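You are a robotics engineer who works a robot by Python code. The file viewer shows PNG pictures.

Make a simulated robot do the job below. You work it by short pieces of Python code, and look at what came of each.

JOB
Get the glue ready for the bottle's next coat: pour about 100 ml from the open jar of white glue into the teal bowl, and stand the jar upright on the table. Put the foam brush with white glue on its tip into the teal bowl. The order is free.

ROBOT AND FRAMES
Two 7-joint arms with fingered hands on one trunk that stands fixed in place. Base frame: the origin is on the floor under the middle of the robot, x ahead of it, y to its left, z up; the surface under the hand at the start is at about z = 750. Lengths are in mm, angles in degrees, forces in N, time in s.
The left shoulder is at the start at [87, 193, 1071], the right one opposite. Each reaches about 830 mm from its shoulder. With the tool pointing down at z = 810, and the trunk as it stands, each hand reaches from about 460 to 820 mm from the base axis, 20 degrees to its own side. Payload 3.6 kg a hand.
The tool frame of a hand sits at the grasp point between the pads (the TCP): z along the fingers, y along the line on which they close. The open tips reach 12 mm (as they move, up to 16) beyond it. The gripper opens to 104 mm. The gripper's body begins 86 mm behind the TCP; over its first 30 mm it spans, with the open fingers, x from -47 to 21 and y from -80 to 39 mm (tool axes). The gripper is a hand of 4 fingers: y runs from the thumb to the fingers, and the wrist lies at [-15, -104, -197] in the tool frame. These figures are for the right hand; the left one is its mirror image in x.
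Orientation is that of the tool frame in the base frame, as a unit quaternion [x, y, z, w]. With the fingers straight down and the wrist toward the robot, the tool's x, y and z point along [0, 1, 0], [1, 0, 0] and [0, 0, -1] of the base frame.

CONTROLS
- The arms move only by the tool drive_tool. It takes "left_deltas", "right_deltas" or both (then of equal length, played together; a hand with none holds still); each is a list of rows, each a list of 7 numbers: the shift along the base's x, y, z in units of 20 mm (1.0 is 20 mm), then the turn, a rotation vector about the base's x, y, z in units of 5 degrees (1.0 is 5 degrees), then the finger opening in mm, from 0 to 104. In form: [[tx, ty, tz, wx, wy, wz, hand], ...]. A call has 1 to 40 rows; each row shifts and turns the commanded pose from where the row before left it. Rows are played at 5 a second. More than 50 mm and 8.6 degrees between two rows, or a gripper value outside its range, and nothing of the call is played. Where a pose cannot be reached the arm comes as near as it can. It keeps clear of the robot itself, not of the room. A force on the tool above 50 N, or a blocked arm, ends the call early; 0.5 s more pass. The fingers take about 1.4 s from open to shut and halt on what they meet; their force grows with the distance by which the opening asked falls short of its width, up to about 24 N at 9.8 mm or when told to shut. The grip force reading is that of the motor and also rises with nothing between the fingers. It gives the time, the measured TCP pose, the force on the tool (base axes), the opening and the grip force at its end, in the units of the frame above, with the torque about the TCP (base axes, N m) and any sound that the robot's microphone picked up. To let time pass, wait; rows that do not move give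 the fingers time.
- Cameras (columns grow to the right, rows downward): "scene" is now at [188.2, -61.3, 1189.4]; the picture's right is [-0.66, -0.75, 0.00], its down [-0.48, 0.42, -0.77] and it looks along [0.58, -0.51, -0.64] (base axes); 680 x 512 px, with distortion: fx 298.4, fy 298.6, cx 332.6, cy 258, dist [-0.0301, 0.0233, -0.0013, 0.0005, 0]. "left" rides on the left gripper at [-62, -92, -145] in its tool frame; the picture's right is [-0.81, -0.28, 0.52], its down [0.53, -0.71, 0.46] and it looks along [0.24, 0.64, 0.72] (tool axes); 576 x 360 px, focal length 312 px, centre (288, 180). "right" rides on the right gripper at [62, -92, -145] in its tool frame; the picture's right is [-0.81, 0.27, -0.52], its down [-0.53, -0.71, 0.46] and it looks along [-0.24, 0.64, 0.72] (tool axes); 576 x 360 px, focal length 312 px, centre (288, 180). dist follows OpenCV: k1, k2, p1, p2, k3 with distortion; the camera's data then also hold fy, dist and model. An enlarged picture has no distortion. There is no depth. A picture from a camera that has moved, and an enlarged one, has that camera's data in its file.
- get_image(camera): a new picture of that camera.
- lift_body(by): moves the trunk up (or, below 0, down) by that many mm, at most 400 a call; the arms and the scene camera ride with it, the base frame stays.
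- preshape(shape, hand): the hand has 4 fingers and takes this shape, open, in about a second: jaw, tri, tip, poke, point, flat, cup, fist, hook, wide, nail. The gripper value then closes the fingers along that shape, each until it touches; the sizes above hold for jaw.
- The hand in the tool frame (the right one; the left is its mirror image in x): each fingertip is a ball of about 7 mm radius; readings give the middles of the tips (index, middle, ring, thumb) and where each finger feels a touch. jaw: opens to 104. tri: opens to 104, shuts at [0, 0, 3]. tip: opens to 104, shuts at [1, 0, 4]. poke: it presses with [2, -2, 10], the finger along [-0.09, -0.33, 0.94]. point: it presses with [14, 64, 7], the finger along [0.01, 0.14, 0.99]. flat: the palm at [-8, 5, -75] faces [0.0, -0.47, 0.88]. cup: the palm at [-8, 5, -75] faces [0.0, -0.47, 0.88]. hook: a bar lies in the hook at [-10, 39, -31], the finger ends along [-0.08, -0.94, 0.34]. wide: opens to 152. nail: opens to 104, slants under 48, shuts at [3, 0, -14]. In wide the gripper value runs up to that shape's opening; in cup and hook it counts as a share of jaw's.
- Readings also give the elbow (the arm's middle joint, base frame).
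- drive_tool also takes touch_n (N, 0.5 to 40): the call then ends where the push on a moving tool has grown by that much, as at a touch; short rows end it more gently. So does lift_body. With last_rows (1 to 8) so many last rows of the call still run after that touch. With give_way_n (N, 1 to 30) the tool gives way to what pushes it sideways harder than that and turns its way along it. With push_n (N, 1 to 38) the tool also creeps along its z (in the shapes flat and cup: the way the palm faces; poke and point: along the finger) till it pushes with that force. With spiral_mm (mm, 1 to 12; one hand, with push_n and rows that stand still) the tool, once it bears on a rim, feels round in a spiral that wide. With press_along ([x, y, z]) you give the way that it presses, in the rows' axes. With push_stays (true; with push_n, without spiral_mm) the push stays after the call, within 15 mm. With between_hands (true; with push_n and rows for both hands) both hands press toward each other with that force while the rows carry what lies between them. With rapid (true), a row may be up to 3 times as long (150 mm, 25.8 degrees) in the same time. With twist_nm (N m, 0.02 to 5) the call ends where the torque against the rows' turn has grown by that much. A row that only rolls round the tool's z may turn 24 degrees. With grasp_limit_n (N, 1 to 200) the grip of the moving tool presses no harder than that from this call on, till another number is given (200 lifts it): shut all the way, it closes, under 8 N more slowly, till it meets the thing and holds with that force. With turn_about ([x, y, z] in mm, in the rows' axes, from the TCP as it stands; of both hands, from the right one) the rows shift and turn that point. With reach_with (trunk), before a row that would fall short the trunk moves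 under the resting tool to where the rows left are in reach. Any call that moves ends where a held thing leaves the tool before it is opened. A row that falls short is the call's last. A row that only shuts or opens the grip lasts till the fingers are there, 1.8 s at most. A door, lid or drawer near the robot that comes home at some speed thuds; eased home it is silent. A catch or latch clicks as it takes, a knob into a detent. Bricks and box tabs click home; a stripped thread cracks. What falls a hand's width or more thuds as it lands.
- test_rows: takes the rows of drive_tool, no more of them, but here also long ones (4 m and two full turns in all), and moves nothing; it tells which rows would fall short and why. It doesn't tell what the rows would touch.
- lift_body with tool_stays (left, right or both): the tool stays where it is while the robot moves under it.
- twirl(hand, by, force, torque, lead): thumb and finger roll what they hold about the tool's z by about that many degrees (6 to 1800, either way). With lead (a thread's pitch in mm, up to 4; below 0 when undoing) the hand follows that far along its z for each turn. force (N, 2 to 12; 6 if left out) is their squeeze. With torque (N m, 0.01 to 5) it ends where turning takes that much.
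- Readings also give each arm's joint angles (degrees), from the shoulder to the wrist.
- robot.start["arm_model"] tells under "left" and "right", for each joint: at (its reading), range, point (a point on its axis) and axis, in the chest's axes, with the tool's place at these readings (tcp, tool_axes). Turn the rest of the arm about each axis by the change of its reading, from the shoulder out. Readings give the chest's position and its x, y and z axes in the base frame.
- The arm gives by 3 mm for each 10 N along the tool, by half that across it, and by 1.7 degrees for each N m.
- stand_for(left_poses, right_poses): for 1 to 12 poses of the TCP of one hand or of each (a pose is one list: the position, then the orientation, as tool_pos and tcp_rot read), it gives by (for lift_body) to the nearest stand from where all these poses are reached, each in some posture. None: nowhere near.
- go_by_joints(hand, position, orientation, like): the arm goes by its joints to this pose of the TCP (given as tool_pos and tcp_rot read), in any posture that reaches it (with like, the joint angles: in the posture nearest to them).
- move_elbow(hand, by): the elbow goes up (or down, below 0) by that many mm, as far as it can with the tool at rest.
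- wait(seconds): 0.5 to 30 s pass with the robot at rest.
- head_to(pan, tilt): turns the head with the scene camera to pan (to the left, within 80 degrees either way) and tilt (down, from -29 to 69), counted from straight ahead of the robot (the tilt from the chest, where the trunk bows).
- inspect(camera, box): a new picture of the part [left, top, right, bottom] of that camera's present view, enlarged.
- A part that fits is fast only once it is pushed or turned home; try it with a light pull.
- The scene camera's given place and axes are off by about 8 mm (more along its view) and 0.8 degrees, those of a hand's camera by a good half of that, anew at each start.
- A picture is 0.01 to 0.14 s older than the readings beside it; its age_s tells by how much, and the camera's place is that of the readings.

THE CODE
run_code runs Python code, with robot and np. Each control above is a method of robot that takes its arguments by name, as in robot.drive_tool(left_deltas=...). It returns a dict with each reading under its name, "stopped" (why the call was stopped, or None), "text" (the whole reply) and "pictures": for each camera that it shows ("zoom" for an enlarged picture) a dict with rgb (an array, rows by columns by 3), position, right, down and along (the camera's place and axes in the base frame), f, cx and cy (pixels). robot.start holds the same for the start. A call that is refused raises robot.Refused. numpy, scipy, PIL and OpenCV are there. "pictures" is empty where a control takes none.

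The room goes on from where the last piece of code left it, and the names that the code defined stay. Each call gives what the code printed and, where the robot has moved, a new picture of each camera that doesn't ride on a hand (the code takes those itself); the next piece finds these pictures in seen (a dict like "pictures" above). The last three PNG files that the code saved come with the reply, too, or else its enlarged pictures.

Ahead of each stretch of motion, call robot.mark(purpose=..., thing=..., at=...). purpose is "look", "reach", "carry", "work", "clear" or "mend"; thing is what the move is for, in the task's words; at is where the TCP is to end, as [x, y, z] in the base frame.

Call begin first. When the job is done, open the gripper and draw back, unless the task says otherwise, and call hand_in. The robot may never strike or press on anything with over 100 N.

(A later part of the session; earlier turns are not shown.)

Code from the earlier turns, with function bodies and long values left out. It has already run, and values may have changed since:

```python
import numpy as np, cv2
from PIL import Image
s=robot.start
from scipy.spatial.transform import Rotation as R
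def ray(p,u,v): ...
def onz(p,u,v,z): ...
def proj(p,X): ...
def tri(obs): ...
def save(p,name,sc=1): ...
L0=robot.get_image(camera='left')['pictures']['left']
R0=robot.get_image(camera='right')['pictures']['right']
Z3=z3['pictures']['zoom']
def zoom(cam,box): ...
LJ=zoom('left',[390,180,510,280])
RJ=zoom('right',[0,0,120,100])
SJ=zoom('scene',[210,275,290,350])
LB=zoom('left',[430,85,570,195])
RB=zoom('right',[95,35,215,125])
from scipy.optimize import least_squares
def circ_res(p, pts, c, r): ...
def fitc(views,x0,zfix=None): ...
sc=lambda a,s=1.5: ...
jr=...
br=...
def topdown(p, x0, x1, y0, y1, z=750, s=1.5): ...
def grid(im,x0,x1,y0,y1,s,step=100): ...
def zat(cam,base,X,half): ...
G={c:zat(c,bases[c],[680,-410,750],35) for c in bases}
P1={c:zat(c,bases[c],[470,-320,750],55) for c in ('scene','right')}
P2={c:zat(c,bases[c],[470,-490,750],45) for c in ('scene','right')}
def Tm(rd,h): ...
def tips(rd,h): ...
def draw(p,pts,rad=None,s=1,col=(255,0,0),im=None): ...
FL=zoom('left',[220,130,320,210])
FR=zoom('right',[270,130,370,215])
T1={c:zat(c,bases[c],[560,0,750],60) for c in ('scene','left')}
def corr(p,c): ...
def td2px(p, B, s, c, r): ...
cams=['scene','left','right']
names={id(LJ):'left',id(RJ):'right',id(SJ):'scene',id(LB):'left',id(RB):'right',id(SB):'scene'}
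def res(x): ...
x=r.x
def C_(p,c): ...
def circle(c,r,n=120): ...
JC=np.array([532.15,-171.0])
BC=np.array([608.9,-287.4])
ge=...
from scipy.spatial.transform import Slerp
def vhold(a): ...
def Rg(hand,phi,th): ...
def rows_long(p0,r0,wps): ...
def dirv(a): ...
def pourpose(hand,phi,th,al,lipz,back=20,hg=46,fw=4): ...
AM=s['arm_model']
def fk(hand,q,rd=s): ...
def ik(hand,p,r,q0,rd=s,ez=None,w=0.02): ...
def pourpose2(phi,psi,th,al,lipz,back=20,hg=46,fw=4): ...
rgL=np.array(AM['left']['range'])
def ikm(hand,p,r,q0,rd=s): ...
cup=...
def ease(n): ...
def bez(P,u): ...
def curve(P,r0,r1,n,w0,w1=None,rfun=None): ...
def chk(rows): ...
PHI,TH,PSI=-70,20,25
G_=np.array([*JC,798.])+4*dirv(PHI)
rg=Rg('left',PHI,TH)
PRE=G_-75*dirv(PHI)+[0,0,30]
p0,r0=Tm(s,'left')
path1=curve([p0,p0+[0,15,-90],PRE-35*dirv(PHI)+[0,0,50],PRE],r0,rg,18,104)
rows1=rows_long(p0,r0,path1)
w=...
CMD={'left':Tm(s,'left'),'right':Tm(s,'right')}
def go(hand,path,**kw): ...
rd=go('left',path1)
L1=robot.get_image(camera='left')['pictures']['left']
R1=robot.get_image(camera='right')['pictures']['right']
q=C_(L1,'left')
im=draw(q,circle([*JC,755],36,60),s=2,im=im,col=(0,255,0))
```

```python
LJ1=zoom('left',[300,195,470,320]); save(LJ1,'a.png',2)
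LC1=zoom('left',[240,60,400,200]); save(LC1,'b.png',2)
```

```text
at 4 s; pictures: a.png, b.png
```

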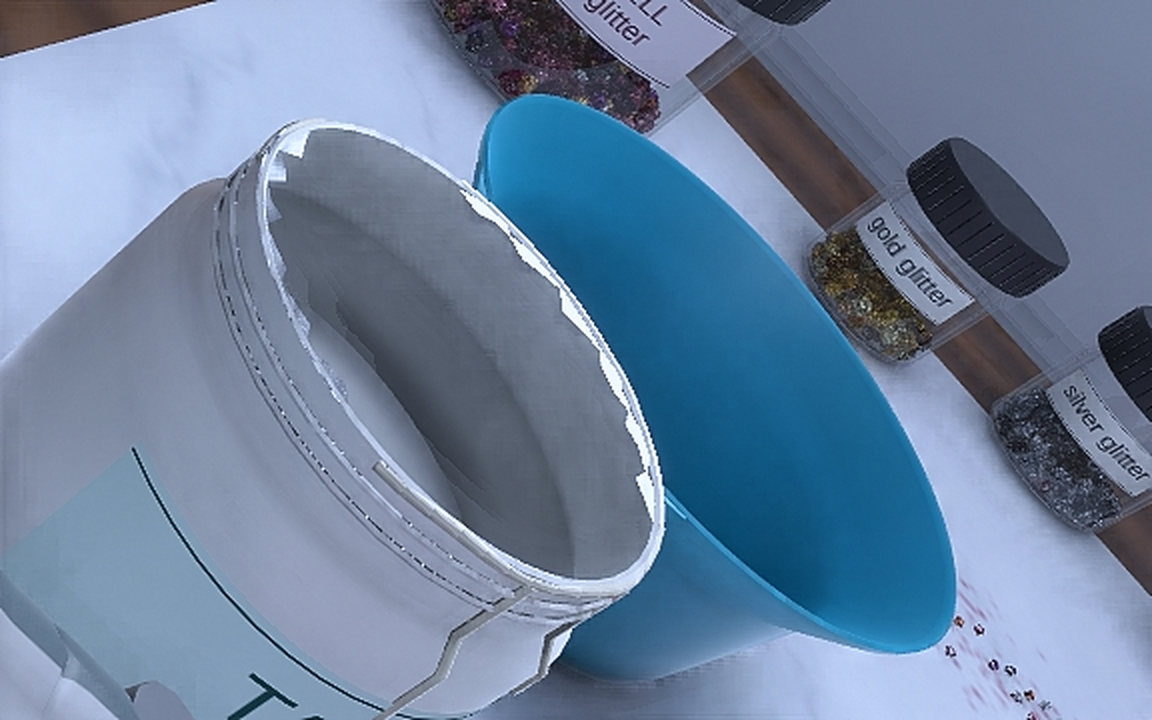

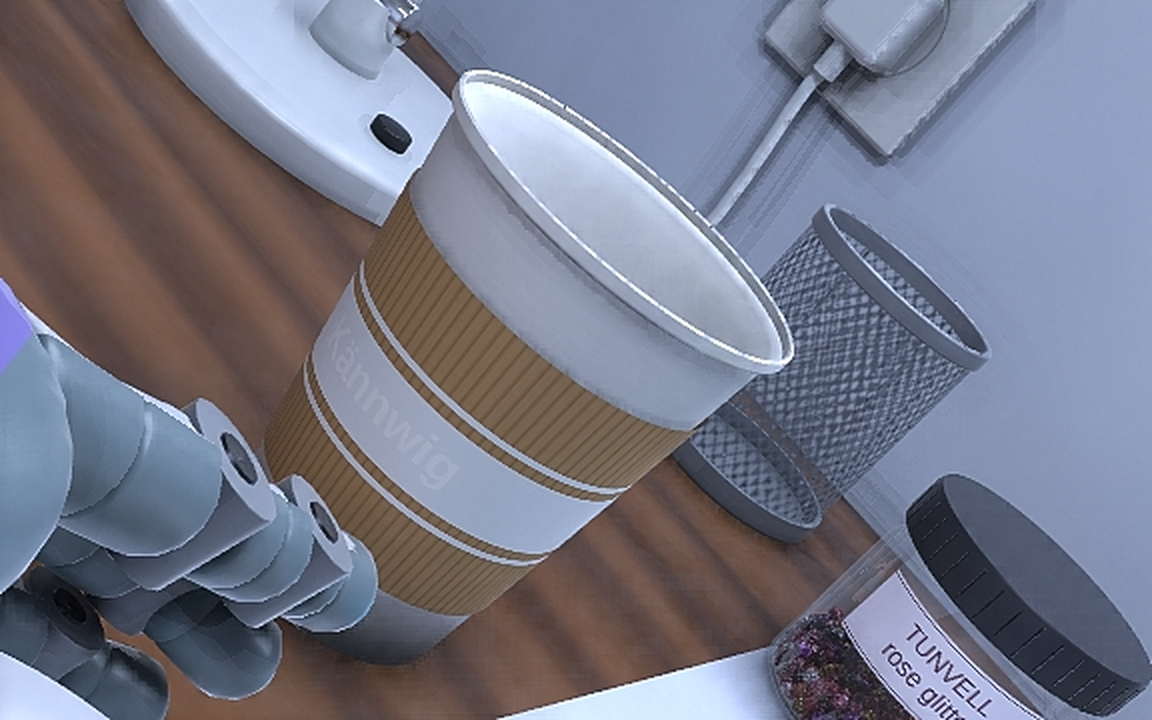

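```python
names[id(LJ1)]='left'
jr.append((LJ1,sc([(257,195),(275,138),(320,119),(400,143),(500,212),(590,320),(650,440),(664,520),(640,578),(580,594),(480,553),(380,465),(310,365),(272,275)],2)))
br.append((LJ1,sc([(481,150),(497,110),(535,94),(600,110),(700,180),(800,280),(890,415),(945,535),(956,600),(935,643),(890,653),(820,625),(740,565)],2)))
r=least_squares(res,x); x=r.x
np.set_printoptions(precision=2,suppress=True)
print(np.std(r.fun)); CC={c:x[6*i:6*i+6] for i,c in enumerate(cams)}; print(CC); print('table',x[18]); print(x[19:31].reshape(3,4))
print(np.sqrt(np.diag(np.linalg.inv(r.jac.T@r.jac)))[18:31]); print(r.fun[-8:])
cup=[(C_(L0,'left'),sc([(639,265),(665,222),(715,204),(752,222),(763,255),(745,298),(695,320),(655,303)],2)),
     (C_(LC1,'left'),sc([(458,90),(480,70),(560,100),(660,175),(750,270),(793,350),(770,368),(700,340),(600,270),(510,178)],2))]
print('cup',fitc(cup,[705,-137,860,43]))
JC=x[19:21].copy();BC=(x[23:25]+x[27:29])/2;ZT=x[18]
ge=[(C_(p_,c),pp) for (p_,c),(_,pp) in zip(((LJ,'left'),(RJ,'right'),(SJ,'scene')),ge)]
def f(x): return np.concatenate([circ_res(p_,pp,np.array([*JC,x[0]]),x[1]) for p_,pp in ge])
r=least_squares(f,[800,34]);print('glue',r.x,np.std(r.fun))
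```

```text
0.6072644281118476
{'scene': array([-0.27, -3.08,  3.02, -0.55,  0.51,  0.06]), 'left': array([-1.34, -3.74, -2.24, -0.26,  0.35, -0.14]), 'right': array([ 2.63, -2.7 ,  2.24,  0.41,  0.12, -0.23])}
table 748.4193115484904
[[ 534.07 -172.84  830.79   33.57]
 [ 611.23 -289.99  800.86   59.37]
 [ 611.29 -289.87  751.02   40.5 ]]
[1.01 1.35 0.51 0.7  0.16 1.6  0.55 0.72 0.24 1.78 0.65 1.14 0.37]
[-1.65  0.32  0.17  0.3  -1.24 -0.41  0.12 -0.8 ]
cup (array([ 703.13, -139.61,  861.21,   47.31]), np.float64(2.7653157440060108))
glue [798.07  35.02] 0.6322941237438915
at 4 s; pictures: none, as the robot has not moved
```

```python
np.set_printoptions(precision=1,suppress=True)
HG=47.5
G_=np.array([*JC,ZT+HG])+4*dirv(PHI)
robot.mark(purpose='reach',thing='open jar of white glue',at=[float(v) for v in G_])
p0,r0=CMD['left']
path=curve([p0,G_-35*dirv(PHI)+[0,0,10],G_],r0,rg,7,104)
rd=go('left',path+[(G_,rg,104)])
F_empty=np.array(rd['left_wrist_force'])
z=zoom('scene',[170,265,300,375]);save(z,'a.png',1.5)
L2=robot.get_image(camera='left')['pictures']['left']
q=C_(L2,'left'); im=draw(q,circle([*JC,ZT+82.3],33.5,60),s=2);Image.fromarray(im).save('b.png')
save(zoom('right',[0,0,120,100]),'c.png',1.5)
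```

```text
t 5.8 stop None pos [ 536.1 -178.3  796.6] err [ 0.7 -1.7  0.7] [ 0.1  0.3 -0.1] F [0.9, 1.2, -0.2] T [-0.03, 0.01, -0.05] w 104.0 0.0 q [71.5, 13.6, -72.6, 101.1, -20.3, -49.9, 140.8] elbow [282.1, 238.8, 829.1]
at 6 s; pictures: scene, a.png, b.png, c.png
```

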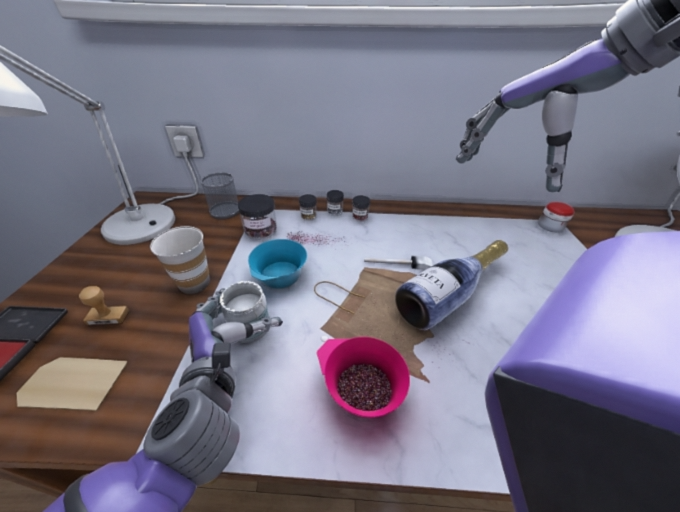

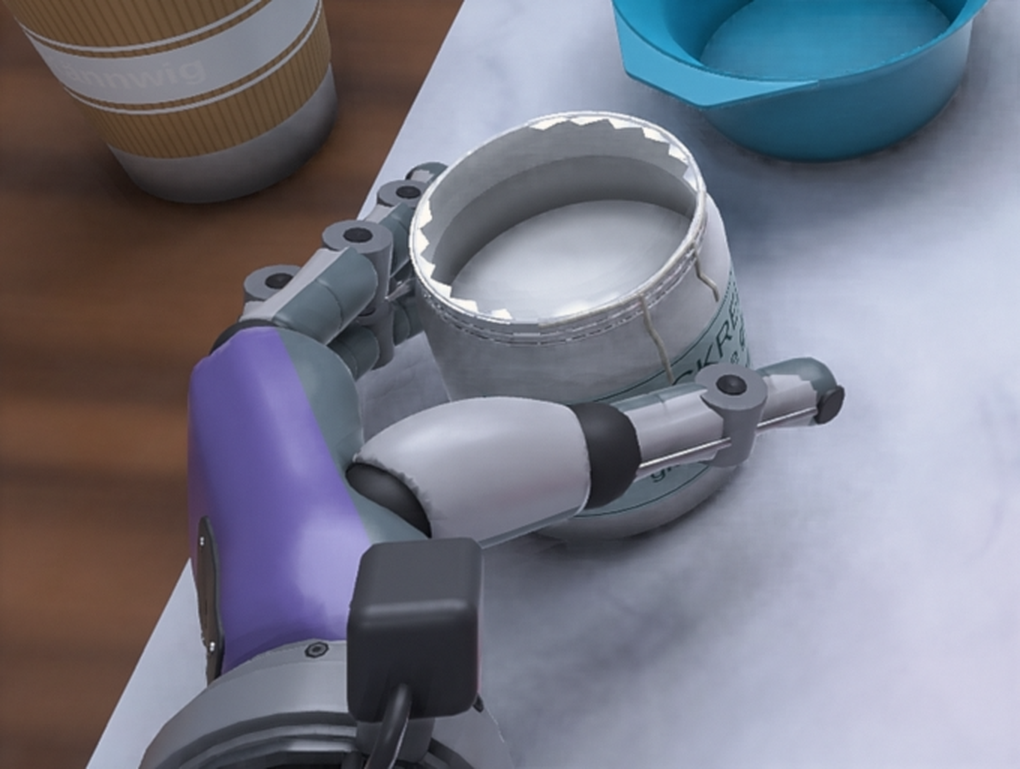

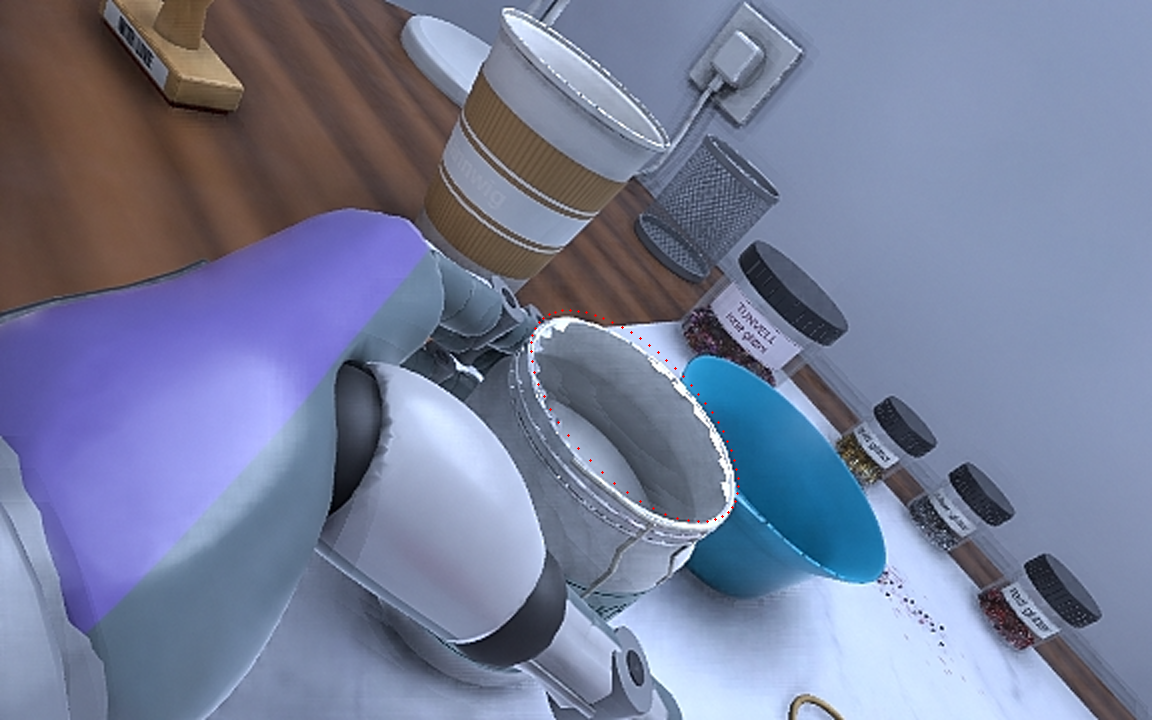

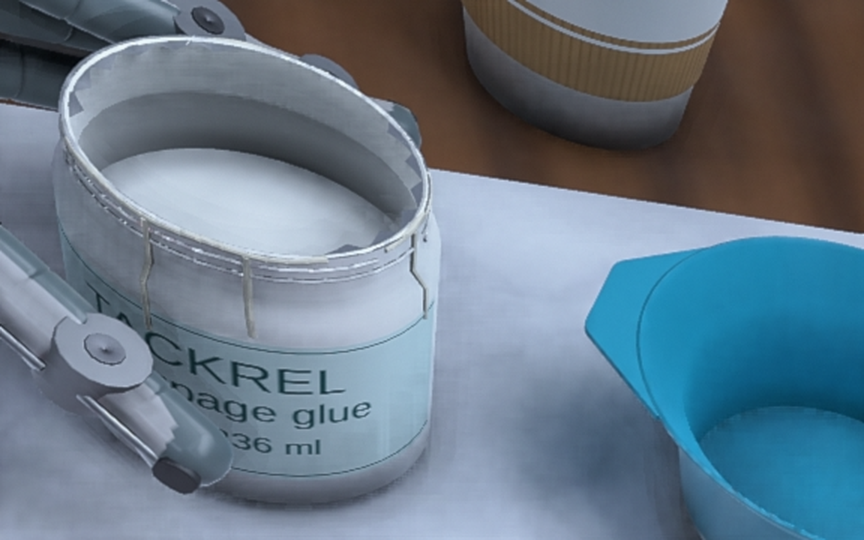

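```python
LJ2=zoom('left',[245,145,455,310]); save(LJ2,'a.png',2)
rd=go('left',[(G_,rg,0)],grasp_limit_n=15)
print(rd['text'])
rdG=rd
LJ3=zoom('left',[245,145,455,310]); save(LJ3,'b.png',2)
RJ3=zoom('right',[0,0,120,100]);save(RJ3,'c.png',1.5)
```

```text
t 7.9 stop None pos [ 536.1 -177.9  796.7] err [ 0.7 -1.3  0.8] [ 0.3  0.2 -0.1] F [0.6, -0.7, -0.2] T [0.03, -0.01, -0.01] w 62.9 14.9 q [71.5, 13.6, -72.6, 101.1, -20.3, -50.0, 140.7] elbow [282.1, 238.8, 829.1]
time: 7.9
left_tool_pos: [536.1, -177.9, 796.7]
left_tcp_rot: [0.471, 0.672, -0.329, 0.467]
left_wrist_force: [0.6, -0.7, -0.2]
left_mean force: [-0.16, -0.1, 0.14]
left_ft_torque: [0.03, -0.01, -0.01]
left_grip_width: 62.9
left_finger_force: 14.9
left_shape: jaw
left_fingertips: [[-5.8, 38.4, 4.5], [11.2, 40.4, 4.3], [28.1, 40.4, -0.3], [0.3, -41.0, 2.2]]
left_touch: [[-6.0, 35.0, 0.7], [11.0, 35.1, 4.0], [26.6, 35.3, 0.1], [0.6, -35.0, 3.6]]
left_joint angles: [71.5, 13.6, -72.6, 101.1, -20.3, -50.0, 140.7]
left_elbow: [282.1, 238.8, 829.1]
right_tool_pos: [321.4, -483.1, 1029.4]
right_tcp_rot: [0.707, 0.707, -0.001, 0.001]
right_wrist_force: [0.4, 0.1, 0.6]
right_mean force: [0.21, -0.01, 0.16]
right_ft_torque: [0.01, -0.02, 0.01]
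right_grip_width: 103.7
right_finger_force: 0.0
right_shape: jaw
right_fingertips: [[6.1, 58.2, 3.3], [-11.1, 59.1, 4.2], [-28.5, 59.4, -0.1], [-0.4, -60.0, 2.1]]
right_joint angles: [2.6, 68.6, 84.5, 116.5, 89.5, -106.2, 5.2]
right_elbow: [42.7, -491.9, 993.8]
left joints allow a turn about the tool's z of: [50.0, -130.0]
trunk travel left (down, up): [-300.0, 236.0]
chest position: [70.8, 1.2, 1082.1]
chest axes: [[0.8268, 0.0, -0.5625], [0.0, 1.0, 0.0001], [0.5625, -0.0001, 0.8268]]
head pan, tilt: [-41.1, 39.8]
at 8 s; pictures: scene, a.png, b.png, c.png
```

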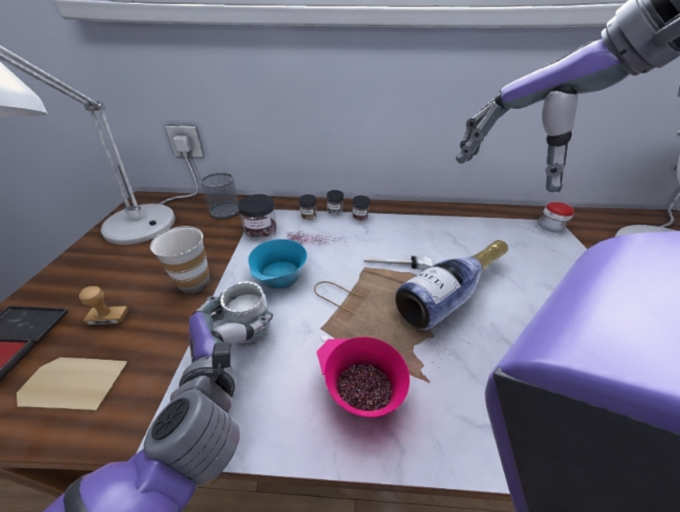

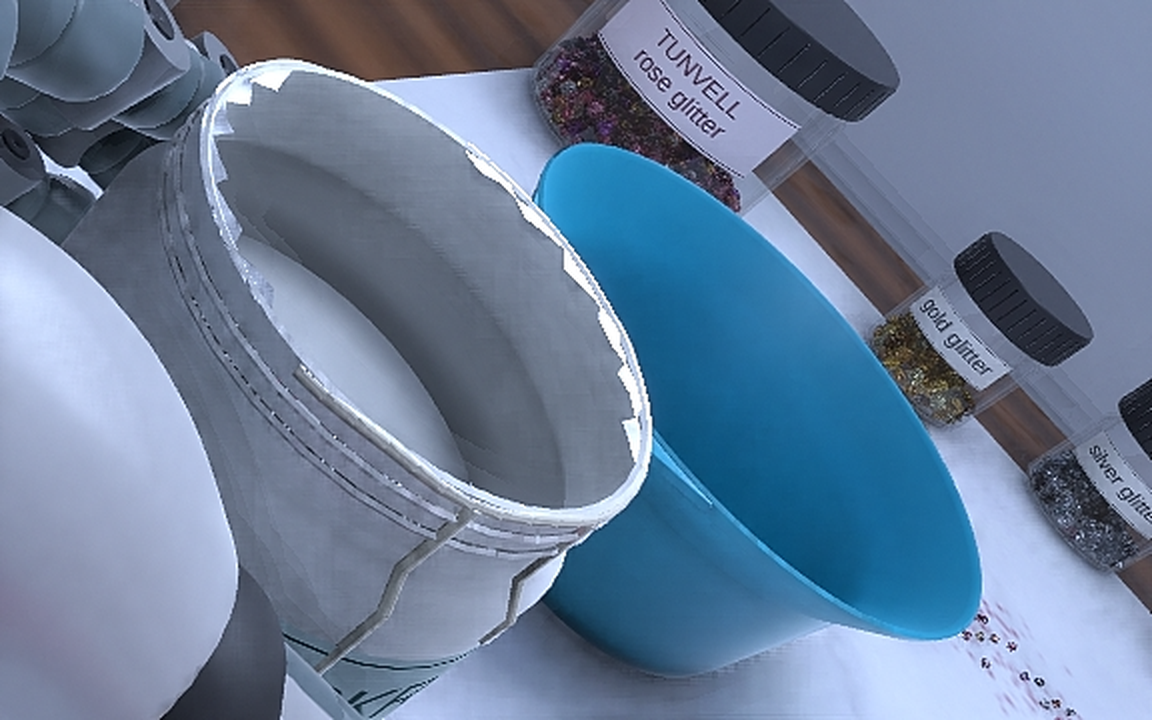

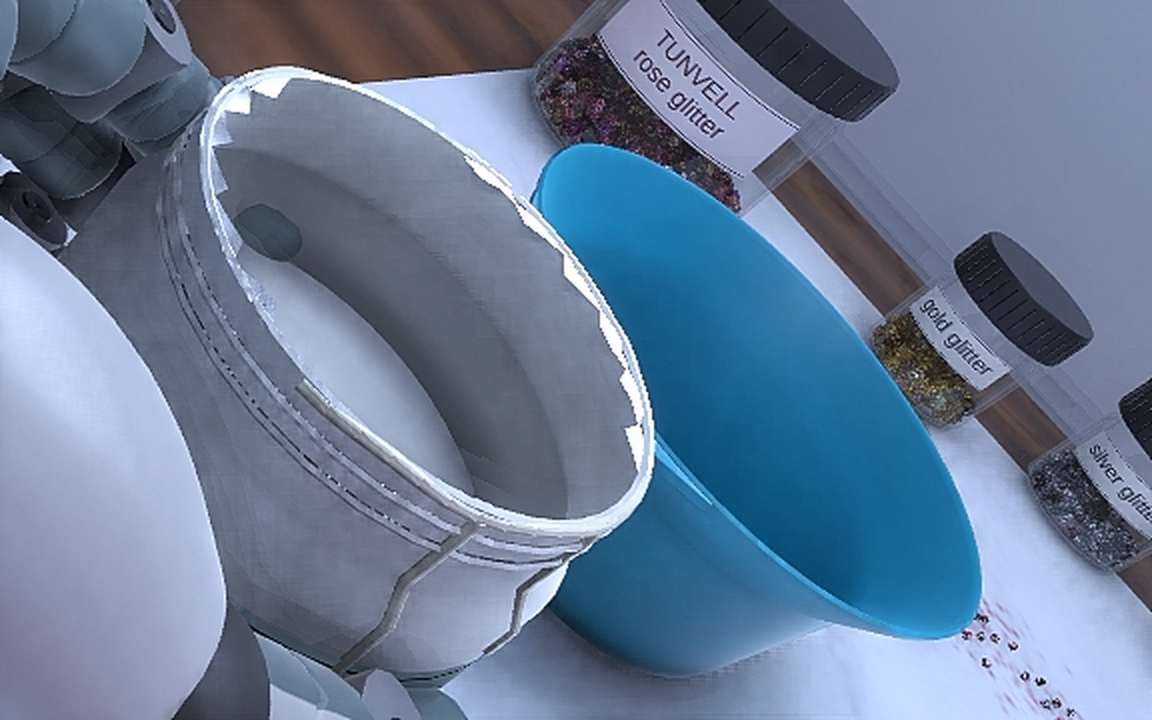

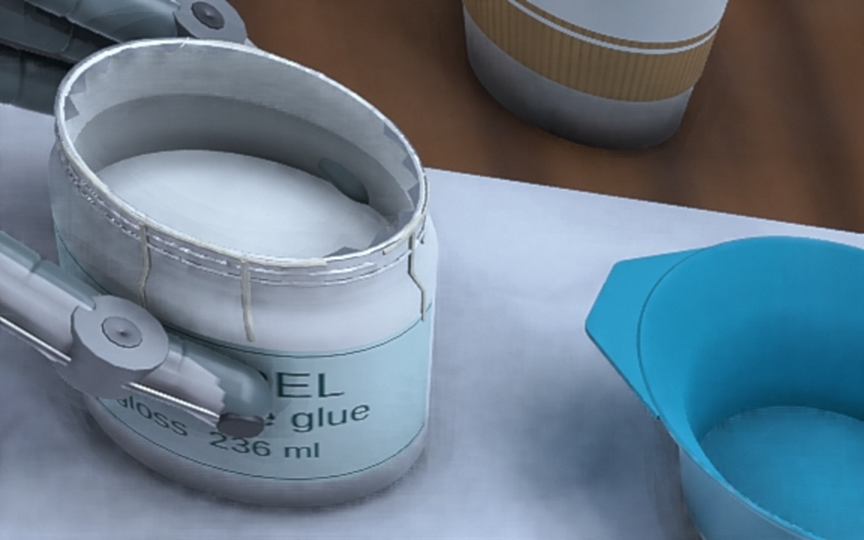

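```python
names[id(LJ2)]='left'
jr.append((LJ2,sc([(201,140),(222,82),(285,59),(370,85),(480,155),(570,250),(630,345),(653,440),(630,500),(560,523),(470,507),(380,448),(295,370),(225,250)],2)))
br.append((LJ2,sc([(537,190),(555,153),(595,143),(660,163),(750,225),(850,330),(930,450),(975,540),(981,600),(955,636),(900,636),(830,606),(760,550)],2)))
r=least_squares(res,x); x=r.x
np.set_printoptions(precision=2,suppress=True)
print(np.std(r.fun)); CC={c:x[6*i:6*i+6] for i,c in enumerate(cams)}; print(CC); print('table',x[18]); print(x[19:31].reshape(3,4))
JC=x[19:21].copy();BC=(x[23:25]+x[27:29])/2;ZT=x[18];ZJ=x[21];ZB=x[25];ZF=x[29];RF=x[30]
v=[(C_(LJ3,'left'),sc([(198,150),(220,90),(282,67),(365,92),(478,160),(572,257),(633,355),(655,450),(632,510),(565,534),(475,520),(385,462),(297,383),(222,260)],2)),
   (C_(RJ3,'right'),sc([(55,110),(85,60),(175,39),(275,58),(376,107),(428,188),(412,234),(327,261),(242,258),(146,224),(80,169)]))]
o=fitc(v,[534,-173,831,33.5]);print(o)
tG,rG=Tm(rdG,'left')
rimT=rG.inv().apply(o[0][:3]-tG); axT=rG.inv().apply([0,0,1]); print(rimT,axT)
ge=[(C_(p_,c),pp) for (p_,c),(_,pp) in zip(((LJ,'left'),(RJ,'right'),(SJ,'scene')),ge)]
ge.append((C_(LJ2,'left'),sc([(250,236),(310,270),(370,328),(420,390),(455,450)],2)))
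def f(x): return np.concatenate([circ_res(p_,pp,np.array([*JC,x[0]]),x[1]) for p_,pp in ge])
r=least_squares(f,[800,34]);print('glue',r.x,np.std(r.fun))
```

```text
1.0837202285281875
{'scene': array([-1.05, -6.08,  1.49, -1.14,  0.54,  0.45]), 'left': array([-0.87, -8.46, -5.51, -0.75,  0.  ,  0.68]), 'right': array([ 3.63, -0.37,  4.26,  0.39, -0.48,  0.29])}
table 746.2646545258601
[[ 533.51 -171.11  831.04   33.62]
 [ 610.29 -288.48  798.72   59.43]
 [ 609.45 -287.35  749.49   40.64]]
(array([ 532.65, -171.22,  830.21,   33.79]), np.float64(0.4360350207707419))
[-28.84  -1.05 -18.62] [-0.94 -0.   -0.35]
glue [796.23  35.93] 1.0973495437331446
at 8 s; pictures: none, as the robot has not moved
```

```python
for q in (L1,LJ1,L2,LJ2,LJ3): print(q['position'],np.array(q['along'])*100,np.array(q['right'])*100,q['f'],q['cx'],q['cy'])
t_,r_=Tm(rdG,'left');print(t_+r_.apply([-62,-92,-145]))
for k,vs in enumerate((jr,br)):
    cc=x[19+4*k:23+4*k]
    for p_,pp in vs: print(k,names[id(p_)],np.array(circ_res(C_(p_,names[id(p_)]),pp,cc[:3],cc[3])).round(1))
```

```text
[385.  -29.  937.1] [ 80.77 -34.16 -48.05] [  0.21 -81.32  58.19] 312.3 288.0 180.0
[385.  -29.  937.1] [ 80.77 -34.16 -48.05] [  0.21 -81.32  58.19] 899.5 8.6 -43.2
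[ 411.9 -101.9  902.9] [ 80.65 -34.27 -48.18] [  0.22 -81.31  58.2 ] 312.3 288.0 180.0
[ 411.9 -101.9  902.9] [ 80.65 -34.27 -48.18] [  0.22 -81.31  58.2 ] 681.4 152.7 76.4
[ 411.8 -101.8  903. ] [ 80.72 -34.15 -48.15] [  0.18 -81.41  58.06] 681.4 152.7 76.4
[ 410.92 -101.42  905.39]
0 left [-0.1  0.2 -0.1 -0.   0.1  0.3  0.5  0.8 -0.  -0.5 -0.  -0. ]
0 right [-0.5  0.1  0.3 -0.8 -0.1  0.3  1.  -0.1  0.5  0.5 -0.6]
0 scene [ 0.5 -0.1 -0.4 -0.7 -1.1 -0.8 -0.4  0.4  0.7  0.5  0.5  0.5]
0 left [-0.6  0.6  1.2  0.9  1.5  0.7  0.2  0.1 -0.4 -0.8 -1.  -1.  -1.3 -1.6]
0 left [-0.2  0.5  0.9 -0.5 -1.1 -1.5 -0.5  0.   0.1  0.   1.1  0.7  1.  -0.2]
1 left [ 0.   0.5  0.4 -0.2 -0.4  0.2  0.7  0.5  0.2 -0.4 -0.4 -0.2]
1 right [-0.2  0.7  1.4  0.7 -0.3 -0.7 -0.   0.1 -0.4  0.1  0.4]
1 scene [ 0.4  0.4  0.1 -0.3  0.  -0.2 -0.2 -0.4 -0.5 -0.4 -1.9 -1.2]
1 left [-0.7 -0.2  0.8  2.   1.1  1.4 -1.1  0.4  1.3  0.8  0.4 -0.9 -2.6]
1 left [-0.5 -0.3 -0.1  0.2 -0.7 -3.3 -3.7  0.6  1.5  1.6  1.4  1.7  0.2]
at 8 s; pictures: none, as the robot has not moved
```

```python
def fixpos(p,t,r_,hand):
    p['position']=np.array(t)+r_.apply([-62 if hand=='left' else 62,-92,-145]); return p
for q in (L0,LJ,LB,G['left'],T1['left'],FL): fixpos(q,*Tm(s,'left'),'left')
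for q in (R0,RJ,RB,G['right'],P1['right'],P2['right'],FR,RJ3): fixpos(q,*Tm(s,'right'),'right')
r1_=R.from_rotvec(np.radians([.1,.2,0]))*rg
for q in (L1,LJ1,LC1): fixpos(q,[508.0,-105.1,828.2],r1_,'left')
r2_=R.from_rotvec(np.radians([.1,.3,-.1]))*rg
for q in (L2,LJ2): fixpos(q,[536.1,-178.3,796.6],r2_,'left')
fixpos(LJ3,tG,rG,'left')
print(L1['position'],L2['position'])
r=least_squares(res,x); x=r.x
print(np.std(r.fun)); CC={c:x[6*i:6*i+6] for i,c in enumerate(cams)}; print(CC); print('table',x[18]); print(x[19:31].reshape(3,4))
JC=x[19:21].copy();BC=(x[23:25]+x[27:29])/2;ZT=x[18];ZJ=x[21];ZB=x[25];ZF=x[29];RF=x[30]
v=[(C_(LJ3,'left'),v[0][1]),(C_(RJ3,'right'),v[1][1])]
o=fitc(v,[534,-173,831,33.5]);print(o)
rimT=rG.inv().apply(o[0][:3]-tG); axT=rG.inv().apply([0,0,1]); print(rimT,axT)
ge=[(C_(p_,c),pp) for (p_,c),(_,pp) in zip(((LJ,'left'),(RJ,'right'),(SJ,'scene'),(LJ2,'left')),ge)]
def f(x): return np.concatenate([circ_res(p_,pp,np.array([*JC,x[0]]),x[1]) for p_,pp in ge])
r=least_squares(f,[800,34]);print('glue',r.x,np.std(r.fun))
```

```text
[382.58 -28.64 936.63] [ 411.   -101.62  905.24]
0.7074420398516432
{'scene': array([-0.84, -2.89,  3.38, -0.48,  0.62, -0.04]), 'left': array([-1.21, -5.13, -0.54, -0.33,  0.69, -0.27]), 'right': array([ 1.51, -4.07,  0.89,  0.42,  0.14, -0.27])}
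table 750.9251634715656
[[ 532.7  -173.05  832.13   33.45]
 [ 608.89 -289.72  803.11   59.11]
 [ 609.01 -289.78  753.47   40.26]]
(array([ 531.57, -173.22,  832.11,   33.42]), np.float64(0.45598752387875197))
[-31.14  -2.75 -17.87] [-0.94 -0.   -0.35]
glue [798.96  35.24] 0.5965386815644146
at 8 s; pictures: none, as the robot has not moved
```

```python
np.set_printoptions(precision=1,suppress=True)
rimT=np.array([-31.1,-1.5,-17.5]); PP=-92
rim0=rg.apply(rimT); lip0=rim0+33*dirv(PP)   # offsets from the TCP when upright
K=np.cross([0,0,1],dirv(PP))
def ppose(al,lip):
    Q=R.from_rotvec(K*np.radians(al)); return np.array(lip)-Q.apply(lip0),Q*rg
jar=np.vstack([circle([0,0,-h],33.8 if h<14 else 36.2,72) for h in np.arange(0,82,3)])+rim0
jarT=rg.inv().apply(jar)
handT=[((0,-41,2),9),((0,-46,-30),12),((0,-52,-60),16),((0,-55,-90),21),((-6,39,4),9),((11,40,4),9),((28,40,0),9),((30,42,-25),12),((36,30,-55),14),((-8,40,-25),12),((30,5,-80),20),((15,-50,-130),40),((15,-104,-197),55)]
bowl=np.vstack([circle([*BC,ZB],59.5,90),np.array([[597,-220,803],[571,-229,803],[584,-224,803],[610,-225,803],[560,-245,803]])])
cupP=circle([702,-139,863],47.5,60)
def clear(t,r_,obs):
    J=t+r_.apply(jarT); d=np.linalg.norm(J[:,None]-obs[None],axis=2).min()
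    h=min(np.linalg.norm(t+r_.apply(c)-obs,axis=1).min()-rr for c,rr in handT); return round(d,1),round(h,1)
def lipat(al):
    back=np.interp(al,[0,45,65],[22,20,14]); z=np.interp(al,[0,20,35,45,55,65,75],[900,890,875,862,850,842,836])
    return np.array([*BC,z])-back*dirv(PP)+[-3,0,0]
for al in (0,10,20,30,35,40,45,50,55,60,65,70,75):
    t,r_=ppose(al,lipat(al)); print(al,t,clear(t,r_,bowl),clear(t,r_,cupP))
p0,r0=CMD['left']
A0=36
tE,rE=ppose(A0,lipat(A0))
path=curve([p0,p0+[0,0,80],p0+[10,-5,100],tE+[-15,10,14],tE],r0,rE,16,0,rfun=lambda u:np.clip((u-.35)/.65,0,1)**1.3)
for t,r_,_ in path: print(t,round(np.degrees((r_*rg.inv()).magnitude())),clear(t,r_,bowl),clear(t,r_,cupP))
print(chk(rows_long(p0,r0,path)))
print(robot.test_rows(left_deltas=rows_long(p0,r0,path+[(*ppose(a,lipat(a)),0) for a in (42,48,54,60,66,72)]))['text'])
```

```text
0 [ 611.3 -239.7  864.8] (np.float64(15.9), np.float64(32.6)) (np.float64(50.7), np.float64(28.0))
10 [ 611.4 -234.5  865.2] (np.float64(14.5), np.float64(41.7)) (np.float64(45.8), np.float64(19.9))
20 [ 611.6 -230.3  866.6] (np.float64(12.2), np.float64(48.0)) (np.float64(40.4), np.float64(15.4))
30 [ 611.7 -227.2  863.6] (np.float64(5.3), np.float64(42.4)) (np.float64(36.0), np.float64(14.8))
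35 [ 611.7 -226.2  862.3] (np.float64(3.9), np.float64(39.9)) (np.float64(34.0), np.float64(15.6))
40 [ 611.8 -225.5  859.6] (np.float64(3.1), np.float64(36.2)) (np.float64(32.5), np.float64(16.5))
45 [ 611.8 -225.1  857. ] (np.float64(5.5), np.float64(32.7)) (np.float64(31.2), np.float64(17.8))
50 [ 611.7 -226.3  855. ] (np.float64(6.5), np.float64(29.6)) (np.float64(30.3), np.float64(20.2))
55 [ 611.7 -227.9  852.9] (np.float64(7.0), np.float64(26.7)) (np.float64(29.6), np.float64(22.3))
60 [ 611.6 -229.8  852.8] (np.float64(8.7), np.float64(25.8)) (np.float64(28.5), np.float64(23.6))
65 [ 611.5 -232.1  852.7] (np.float64(10.2), np.float64(24.9)) (np.float64(28.4), np.float64(25.7))
70 [ 611.5 -233.2  853.4] (np.float64(13.1), np.float64(25.2)) (np.float64(28.0), np.float64(27.5))
75 [ 611.4 -234.6  854.1] (np.float64(15.6), np.float64(25.5)) (np.float64(28.6), np.float64(30.2))
[ 535.5 -176.6  805. ] 0 (np.float64(33.1), np.float64(47.5)) (np.float64(94.5), np.float64(86.1))
[ 535.8 -176.8  817. ] 0 (np.float64(32.8), np.float64(49.8)) (np.float64(92.1), np.float64(81.3))
[ 536.6 -177.2  830.6] 0 (np.float64(32.0), np.float64(53.9)) (np.float64(89.2), np.float64(77.1))
[ 538.3 -178.2  844.1] 0 (np.float64(30.3), np.float64(57.2)) (np.float64(86.9), np.float64(73.8))
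[ 541.2 -180.   856.3] 0 (np.float64(28.2), np.float64(61.3)) (np.float64(84.5), np.float64(70.2))
[ 545.6 -182.7  866.2] 0 (np.float64(28.5), np.float64(63.5)) (np.float64(80.7), np.float64(66.6))
[ 551.7 -186.6  873.4] 2 (np.float64(29.6), np.float64(64.3)) (np.float64(75.8), np.float64(61.1))
[ 559.3 -191.4  877.5] 5 (np.float64(29.3), np.float64(64.7)) (np.float64(69.5), np.float64(55.3))
[ 568.  -197.1  878.9] 9 (np.float64(27.2), np.float64(64.4)) (np.float64(62.4), np.float64(47.1))
[ 577.3 -203.1  878.1] 14 (np.float64(23.6), np.float64(63.9)) (np.float64(55.3), np.float64(38.9))
[ 586.4 -209.1  875.7] 19 (np.float64(19.3), np.float64(61.5)) (np.float64(48.8), np.float64(31.4))
[ 594.6 -214.6  872.5] 23 (np.float64(15.3), np.float64(54.8)) (np.float64(43.4), np.float64(25.2))
[ 601.4 -219.1  869. ] 27 (np.float64(11.8), np.float64(49.2)) (np.float64(39.3), np.float64(20.8))
[ 606.4 -222.5  865.9] 31 (np.float64(7.9), np.float64(45.0)) (np.float64(36.6), np.float64(18.0))
[ 609.8 -224.7  863.4] 34 (np.float64(5.1), np.float64(41.4)) (np.float64(34.8), np.float64(16.4))
[ 611.7 -226.   861.8] 36 (np.float64(3.4), np.float64(39.1)) (np.float64(33.7), np.float64(15.8))
(16, np.float64(13.7), np.float64(4.6))
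every row is in reach
left fingertips at the last pose, as now bent (base frame): [[649.0, -237.0, 864.0], [649.0, -220.0, 865.0], [646.0, -204.0, 869.0], [575.0, -238.0, 837.0]]
at 8 s; pictures: scene
```

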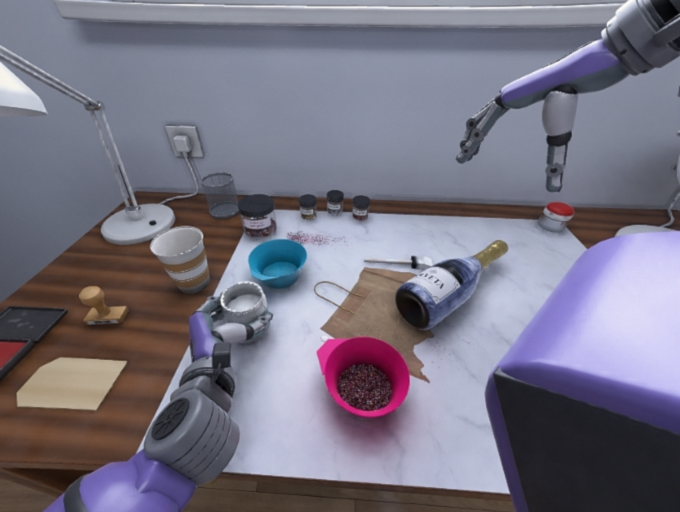

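```python
def lipat(al):
    back=np.interp(al,[0,45,65],[26,24,17]); z=np.interp(al,[0,20,35,45,55,65,75],[905,896,881,867,854,844,838])
    return np.array([*BC,z])-back*dirv(PP)+[-3,0,0]
for al in (30,35,40,45,50,55,60,65,70):
    t,r_=ppose(al,lipat(al)); print(al,t,clear(t,r_,bowl),clear(t,r_,cupP))
tE,rE=ppose(A0,lipat(A0))
path=curve([p0,p0+[0,0,80],p0+[10,-5,100],tE+[-15,10,14],tE],r0,rE,16,0,rfun=lambda u:np.clip((u-.35)/.65,0,1)**1.3)
print(min(clear(t,r_,bowl)[0] for t,r_,_ in path))
robot.mark(purpose='carry',thing='open jar of white glue',at=[float(v) for v in tE])
rd=go('left',path+[(tE,rE,0)]*5); print(rd.get('left_mean force'),rd['left_touch'])
def jarmodel(rd):
    t,r_=Tm(rd,'left'); c=t+r_.apply(rimT); M=r_*rg.inv()
    return c+M.apply(circle([0,0,0],33.5,60)),c+M.apply(circle([0,0,-77],36,60))
def look(rd,ov=True):
    a=fixpos(zoom('left',[245,145,500,345]),*Tm(rd,'left'),'left'); b=fixpos(zoom('right',[60,0,230,125]),*Tm(rd,'right'),'right'); c=zoom('scene',[200,195,330,305])
    for q,cn,n,s_ in ((a,'left','a',2),(b,'right','b',2),(c,'scene','c',1.5)):
        qq=C_(q,cn)
        if ov:
            im=draw(qq,jarmodel(rd)[0],s=s_); im=draw(qq,circle([*BC,ZB],59.1,60),s=s_,im=im,col=(255,255,0)); Image.fromarray(im).save(n+'.png')
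        else: save(q,n+'.png',s_)
    return a,b,c
V36=look(rd)
```

```text
30 [ 611.8 -223.2  869.6] (np.float64(11.5), np.float64(48.5)) (np.float64(31.8), np.float64(15.0))
35 [ 611.9 -222.2  868.3] (np.float64(10.4), np.float64(46.2)) (np.float64(29.6), np.float64(16.5))
40 [ 611.9 -221.5  865.1] (np.float64(9.6), np.float64(41.9)) (np.float64(28.3), np.float64(17.3))
45 [ 611.9 -221.1  862. ] (np.float64(11.4), np.float64(37.6)) (np.float64(27.2), np.float64(16.8))
50 [ 611.9 -222.6  859.5] (np.float64(12.0), np.float64(34.1)) (np.float64(26.6), np.float64(17.7))
55 [ 611.8 -224.4  856.9] (np.float64(11.9), np.float64(30.8)) (np.float64(26.2), np.float64(19.2))
60 [ 611.7 -226.6  855.8] (np.float64(12.7), np.float64(29.0)) (np.float64(25.9), np.float64(21.1))
65 [ 611.6 -229.1  854.7] (np.float64(13.2), np.float64(27.3)) (np.float64(26.3), np.float64(23.6))
70 [ 611.6 -230.2  855.4] (np.float64(15.9), np.float64(27.6)) (np.float64(25.9), np.float64(25.6))
10.3
t 12.3 stop None pos [ 612.5 -224.1  867.8] err [ 0.6 -2.1  0.1] [-0.1  0.3 -0. ] F [0.1, 0.3, -2.6] T [-0.03, -0.02, 0.01] w 61.7 14.5 q [105.0, -3.7, -81.4, 81.1, 13.6, -72.2, 113.2] elbow [380.6, 144.0, 972.2]
[0.29, -0.1, -2.34] [[-6.5, 35.6, 0.0], [10.6, 34.7, 3.1], [28.0, 34.7, 0.3], [0.8, -35.0, 3.3]]
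at 12 s; pictures: scene, a.png, b.png, c.png
```

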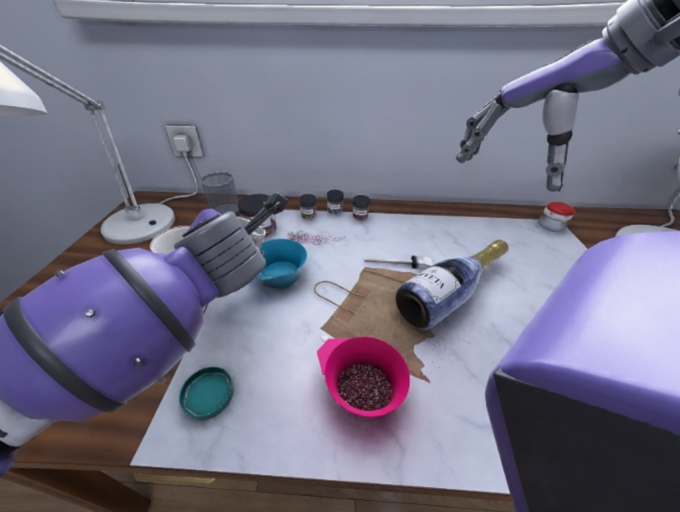

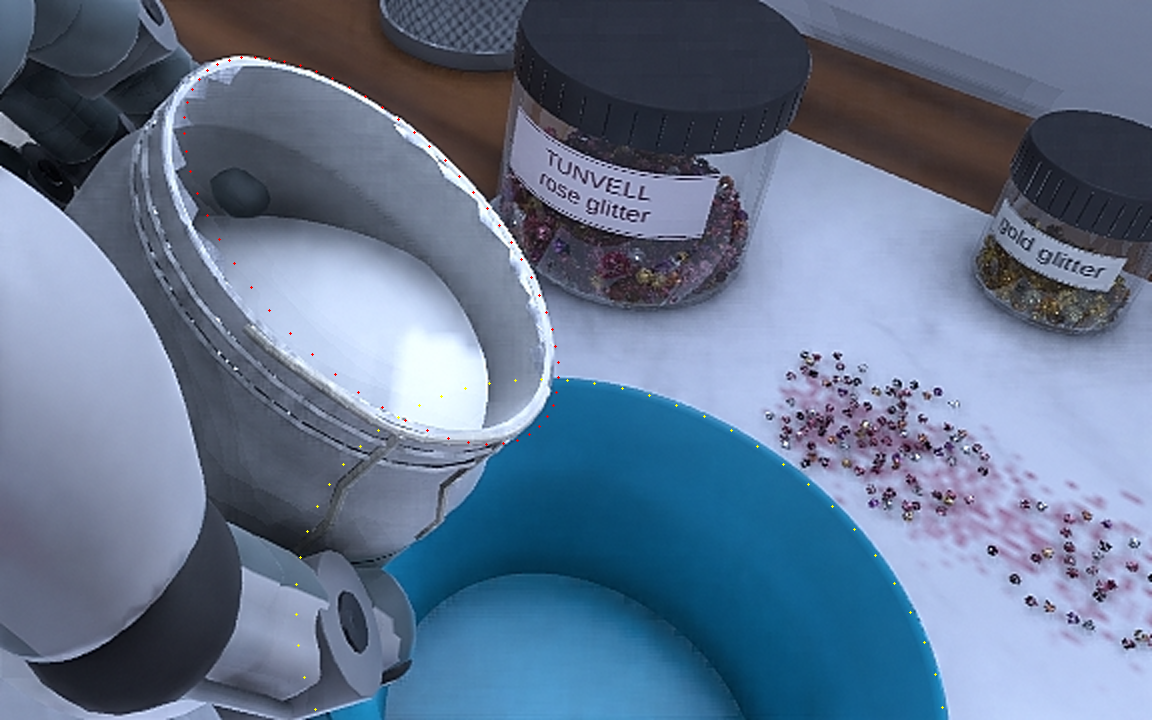

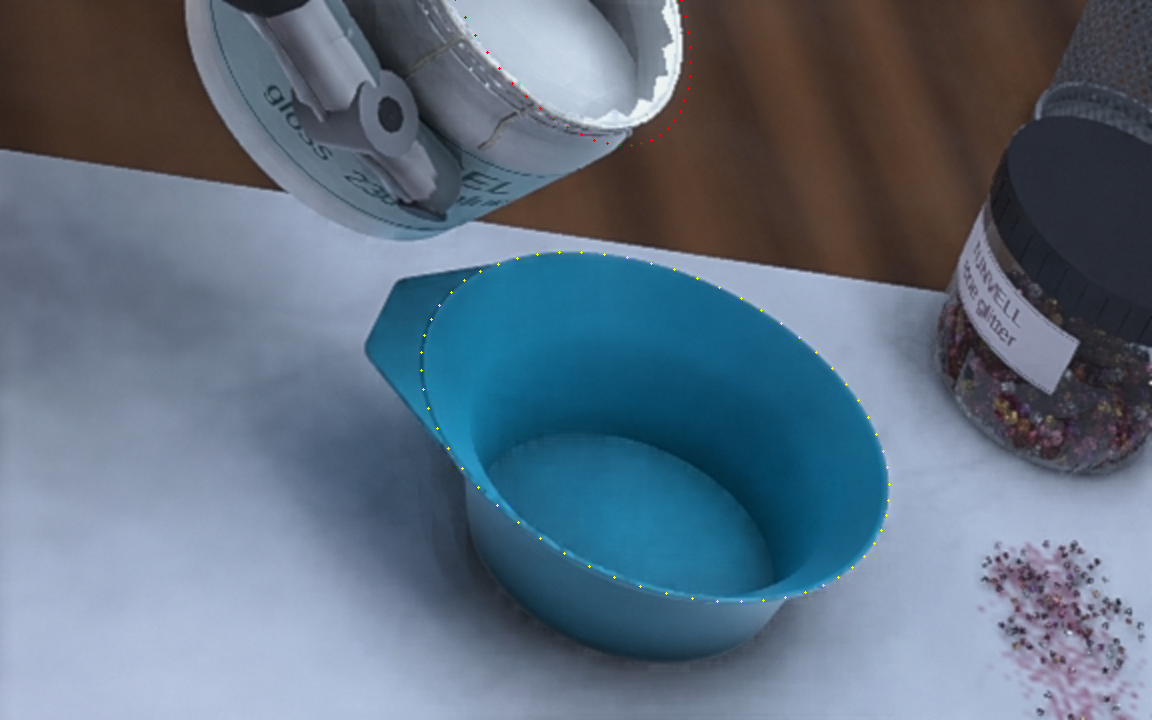

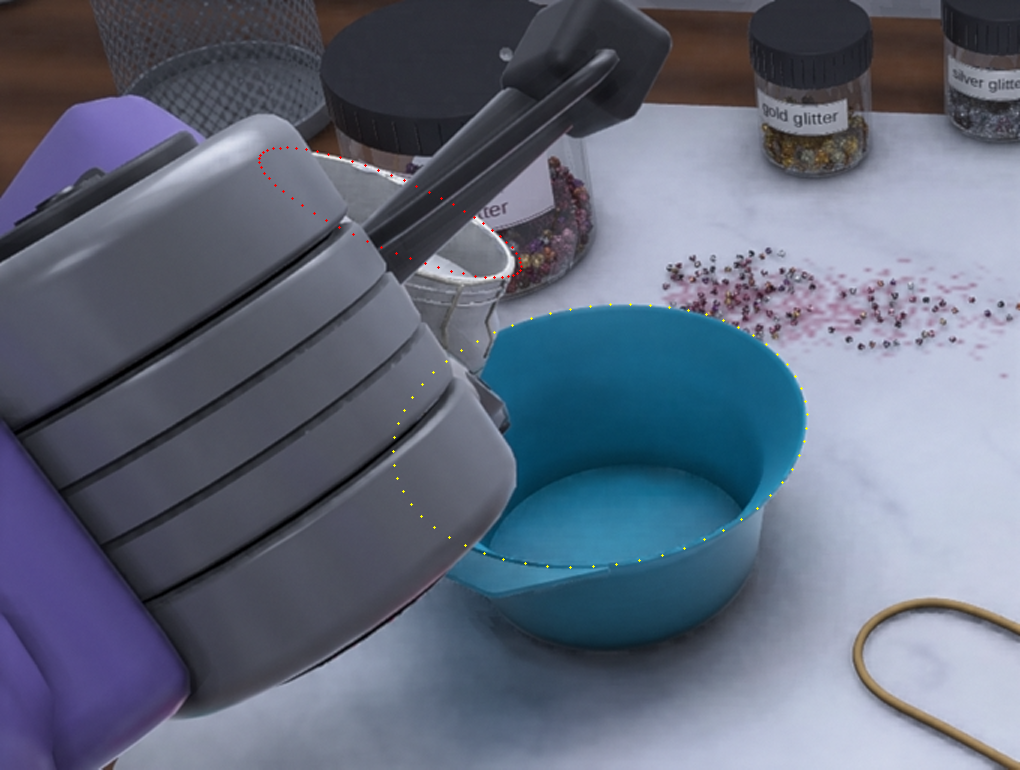

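```python
rd36=rd
A=fixpos(zoom('left',[255,150,385,275]),*Tm(rd,'left'),'left'); Bz=fixpos(zoom('right',[80,0,180,45]),*Tm(rd,'right'),'right')
save(A,'a.png',2);save(Bz,'b.png',2)
```

```text
at 12 s; pictures: a.png, b.png
```

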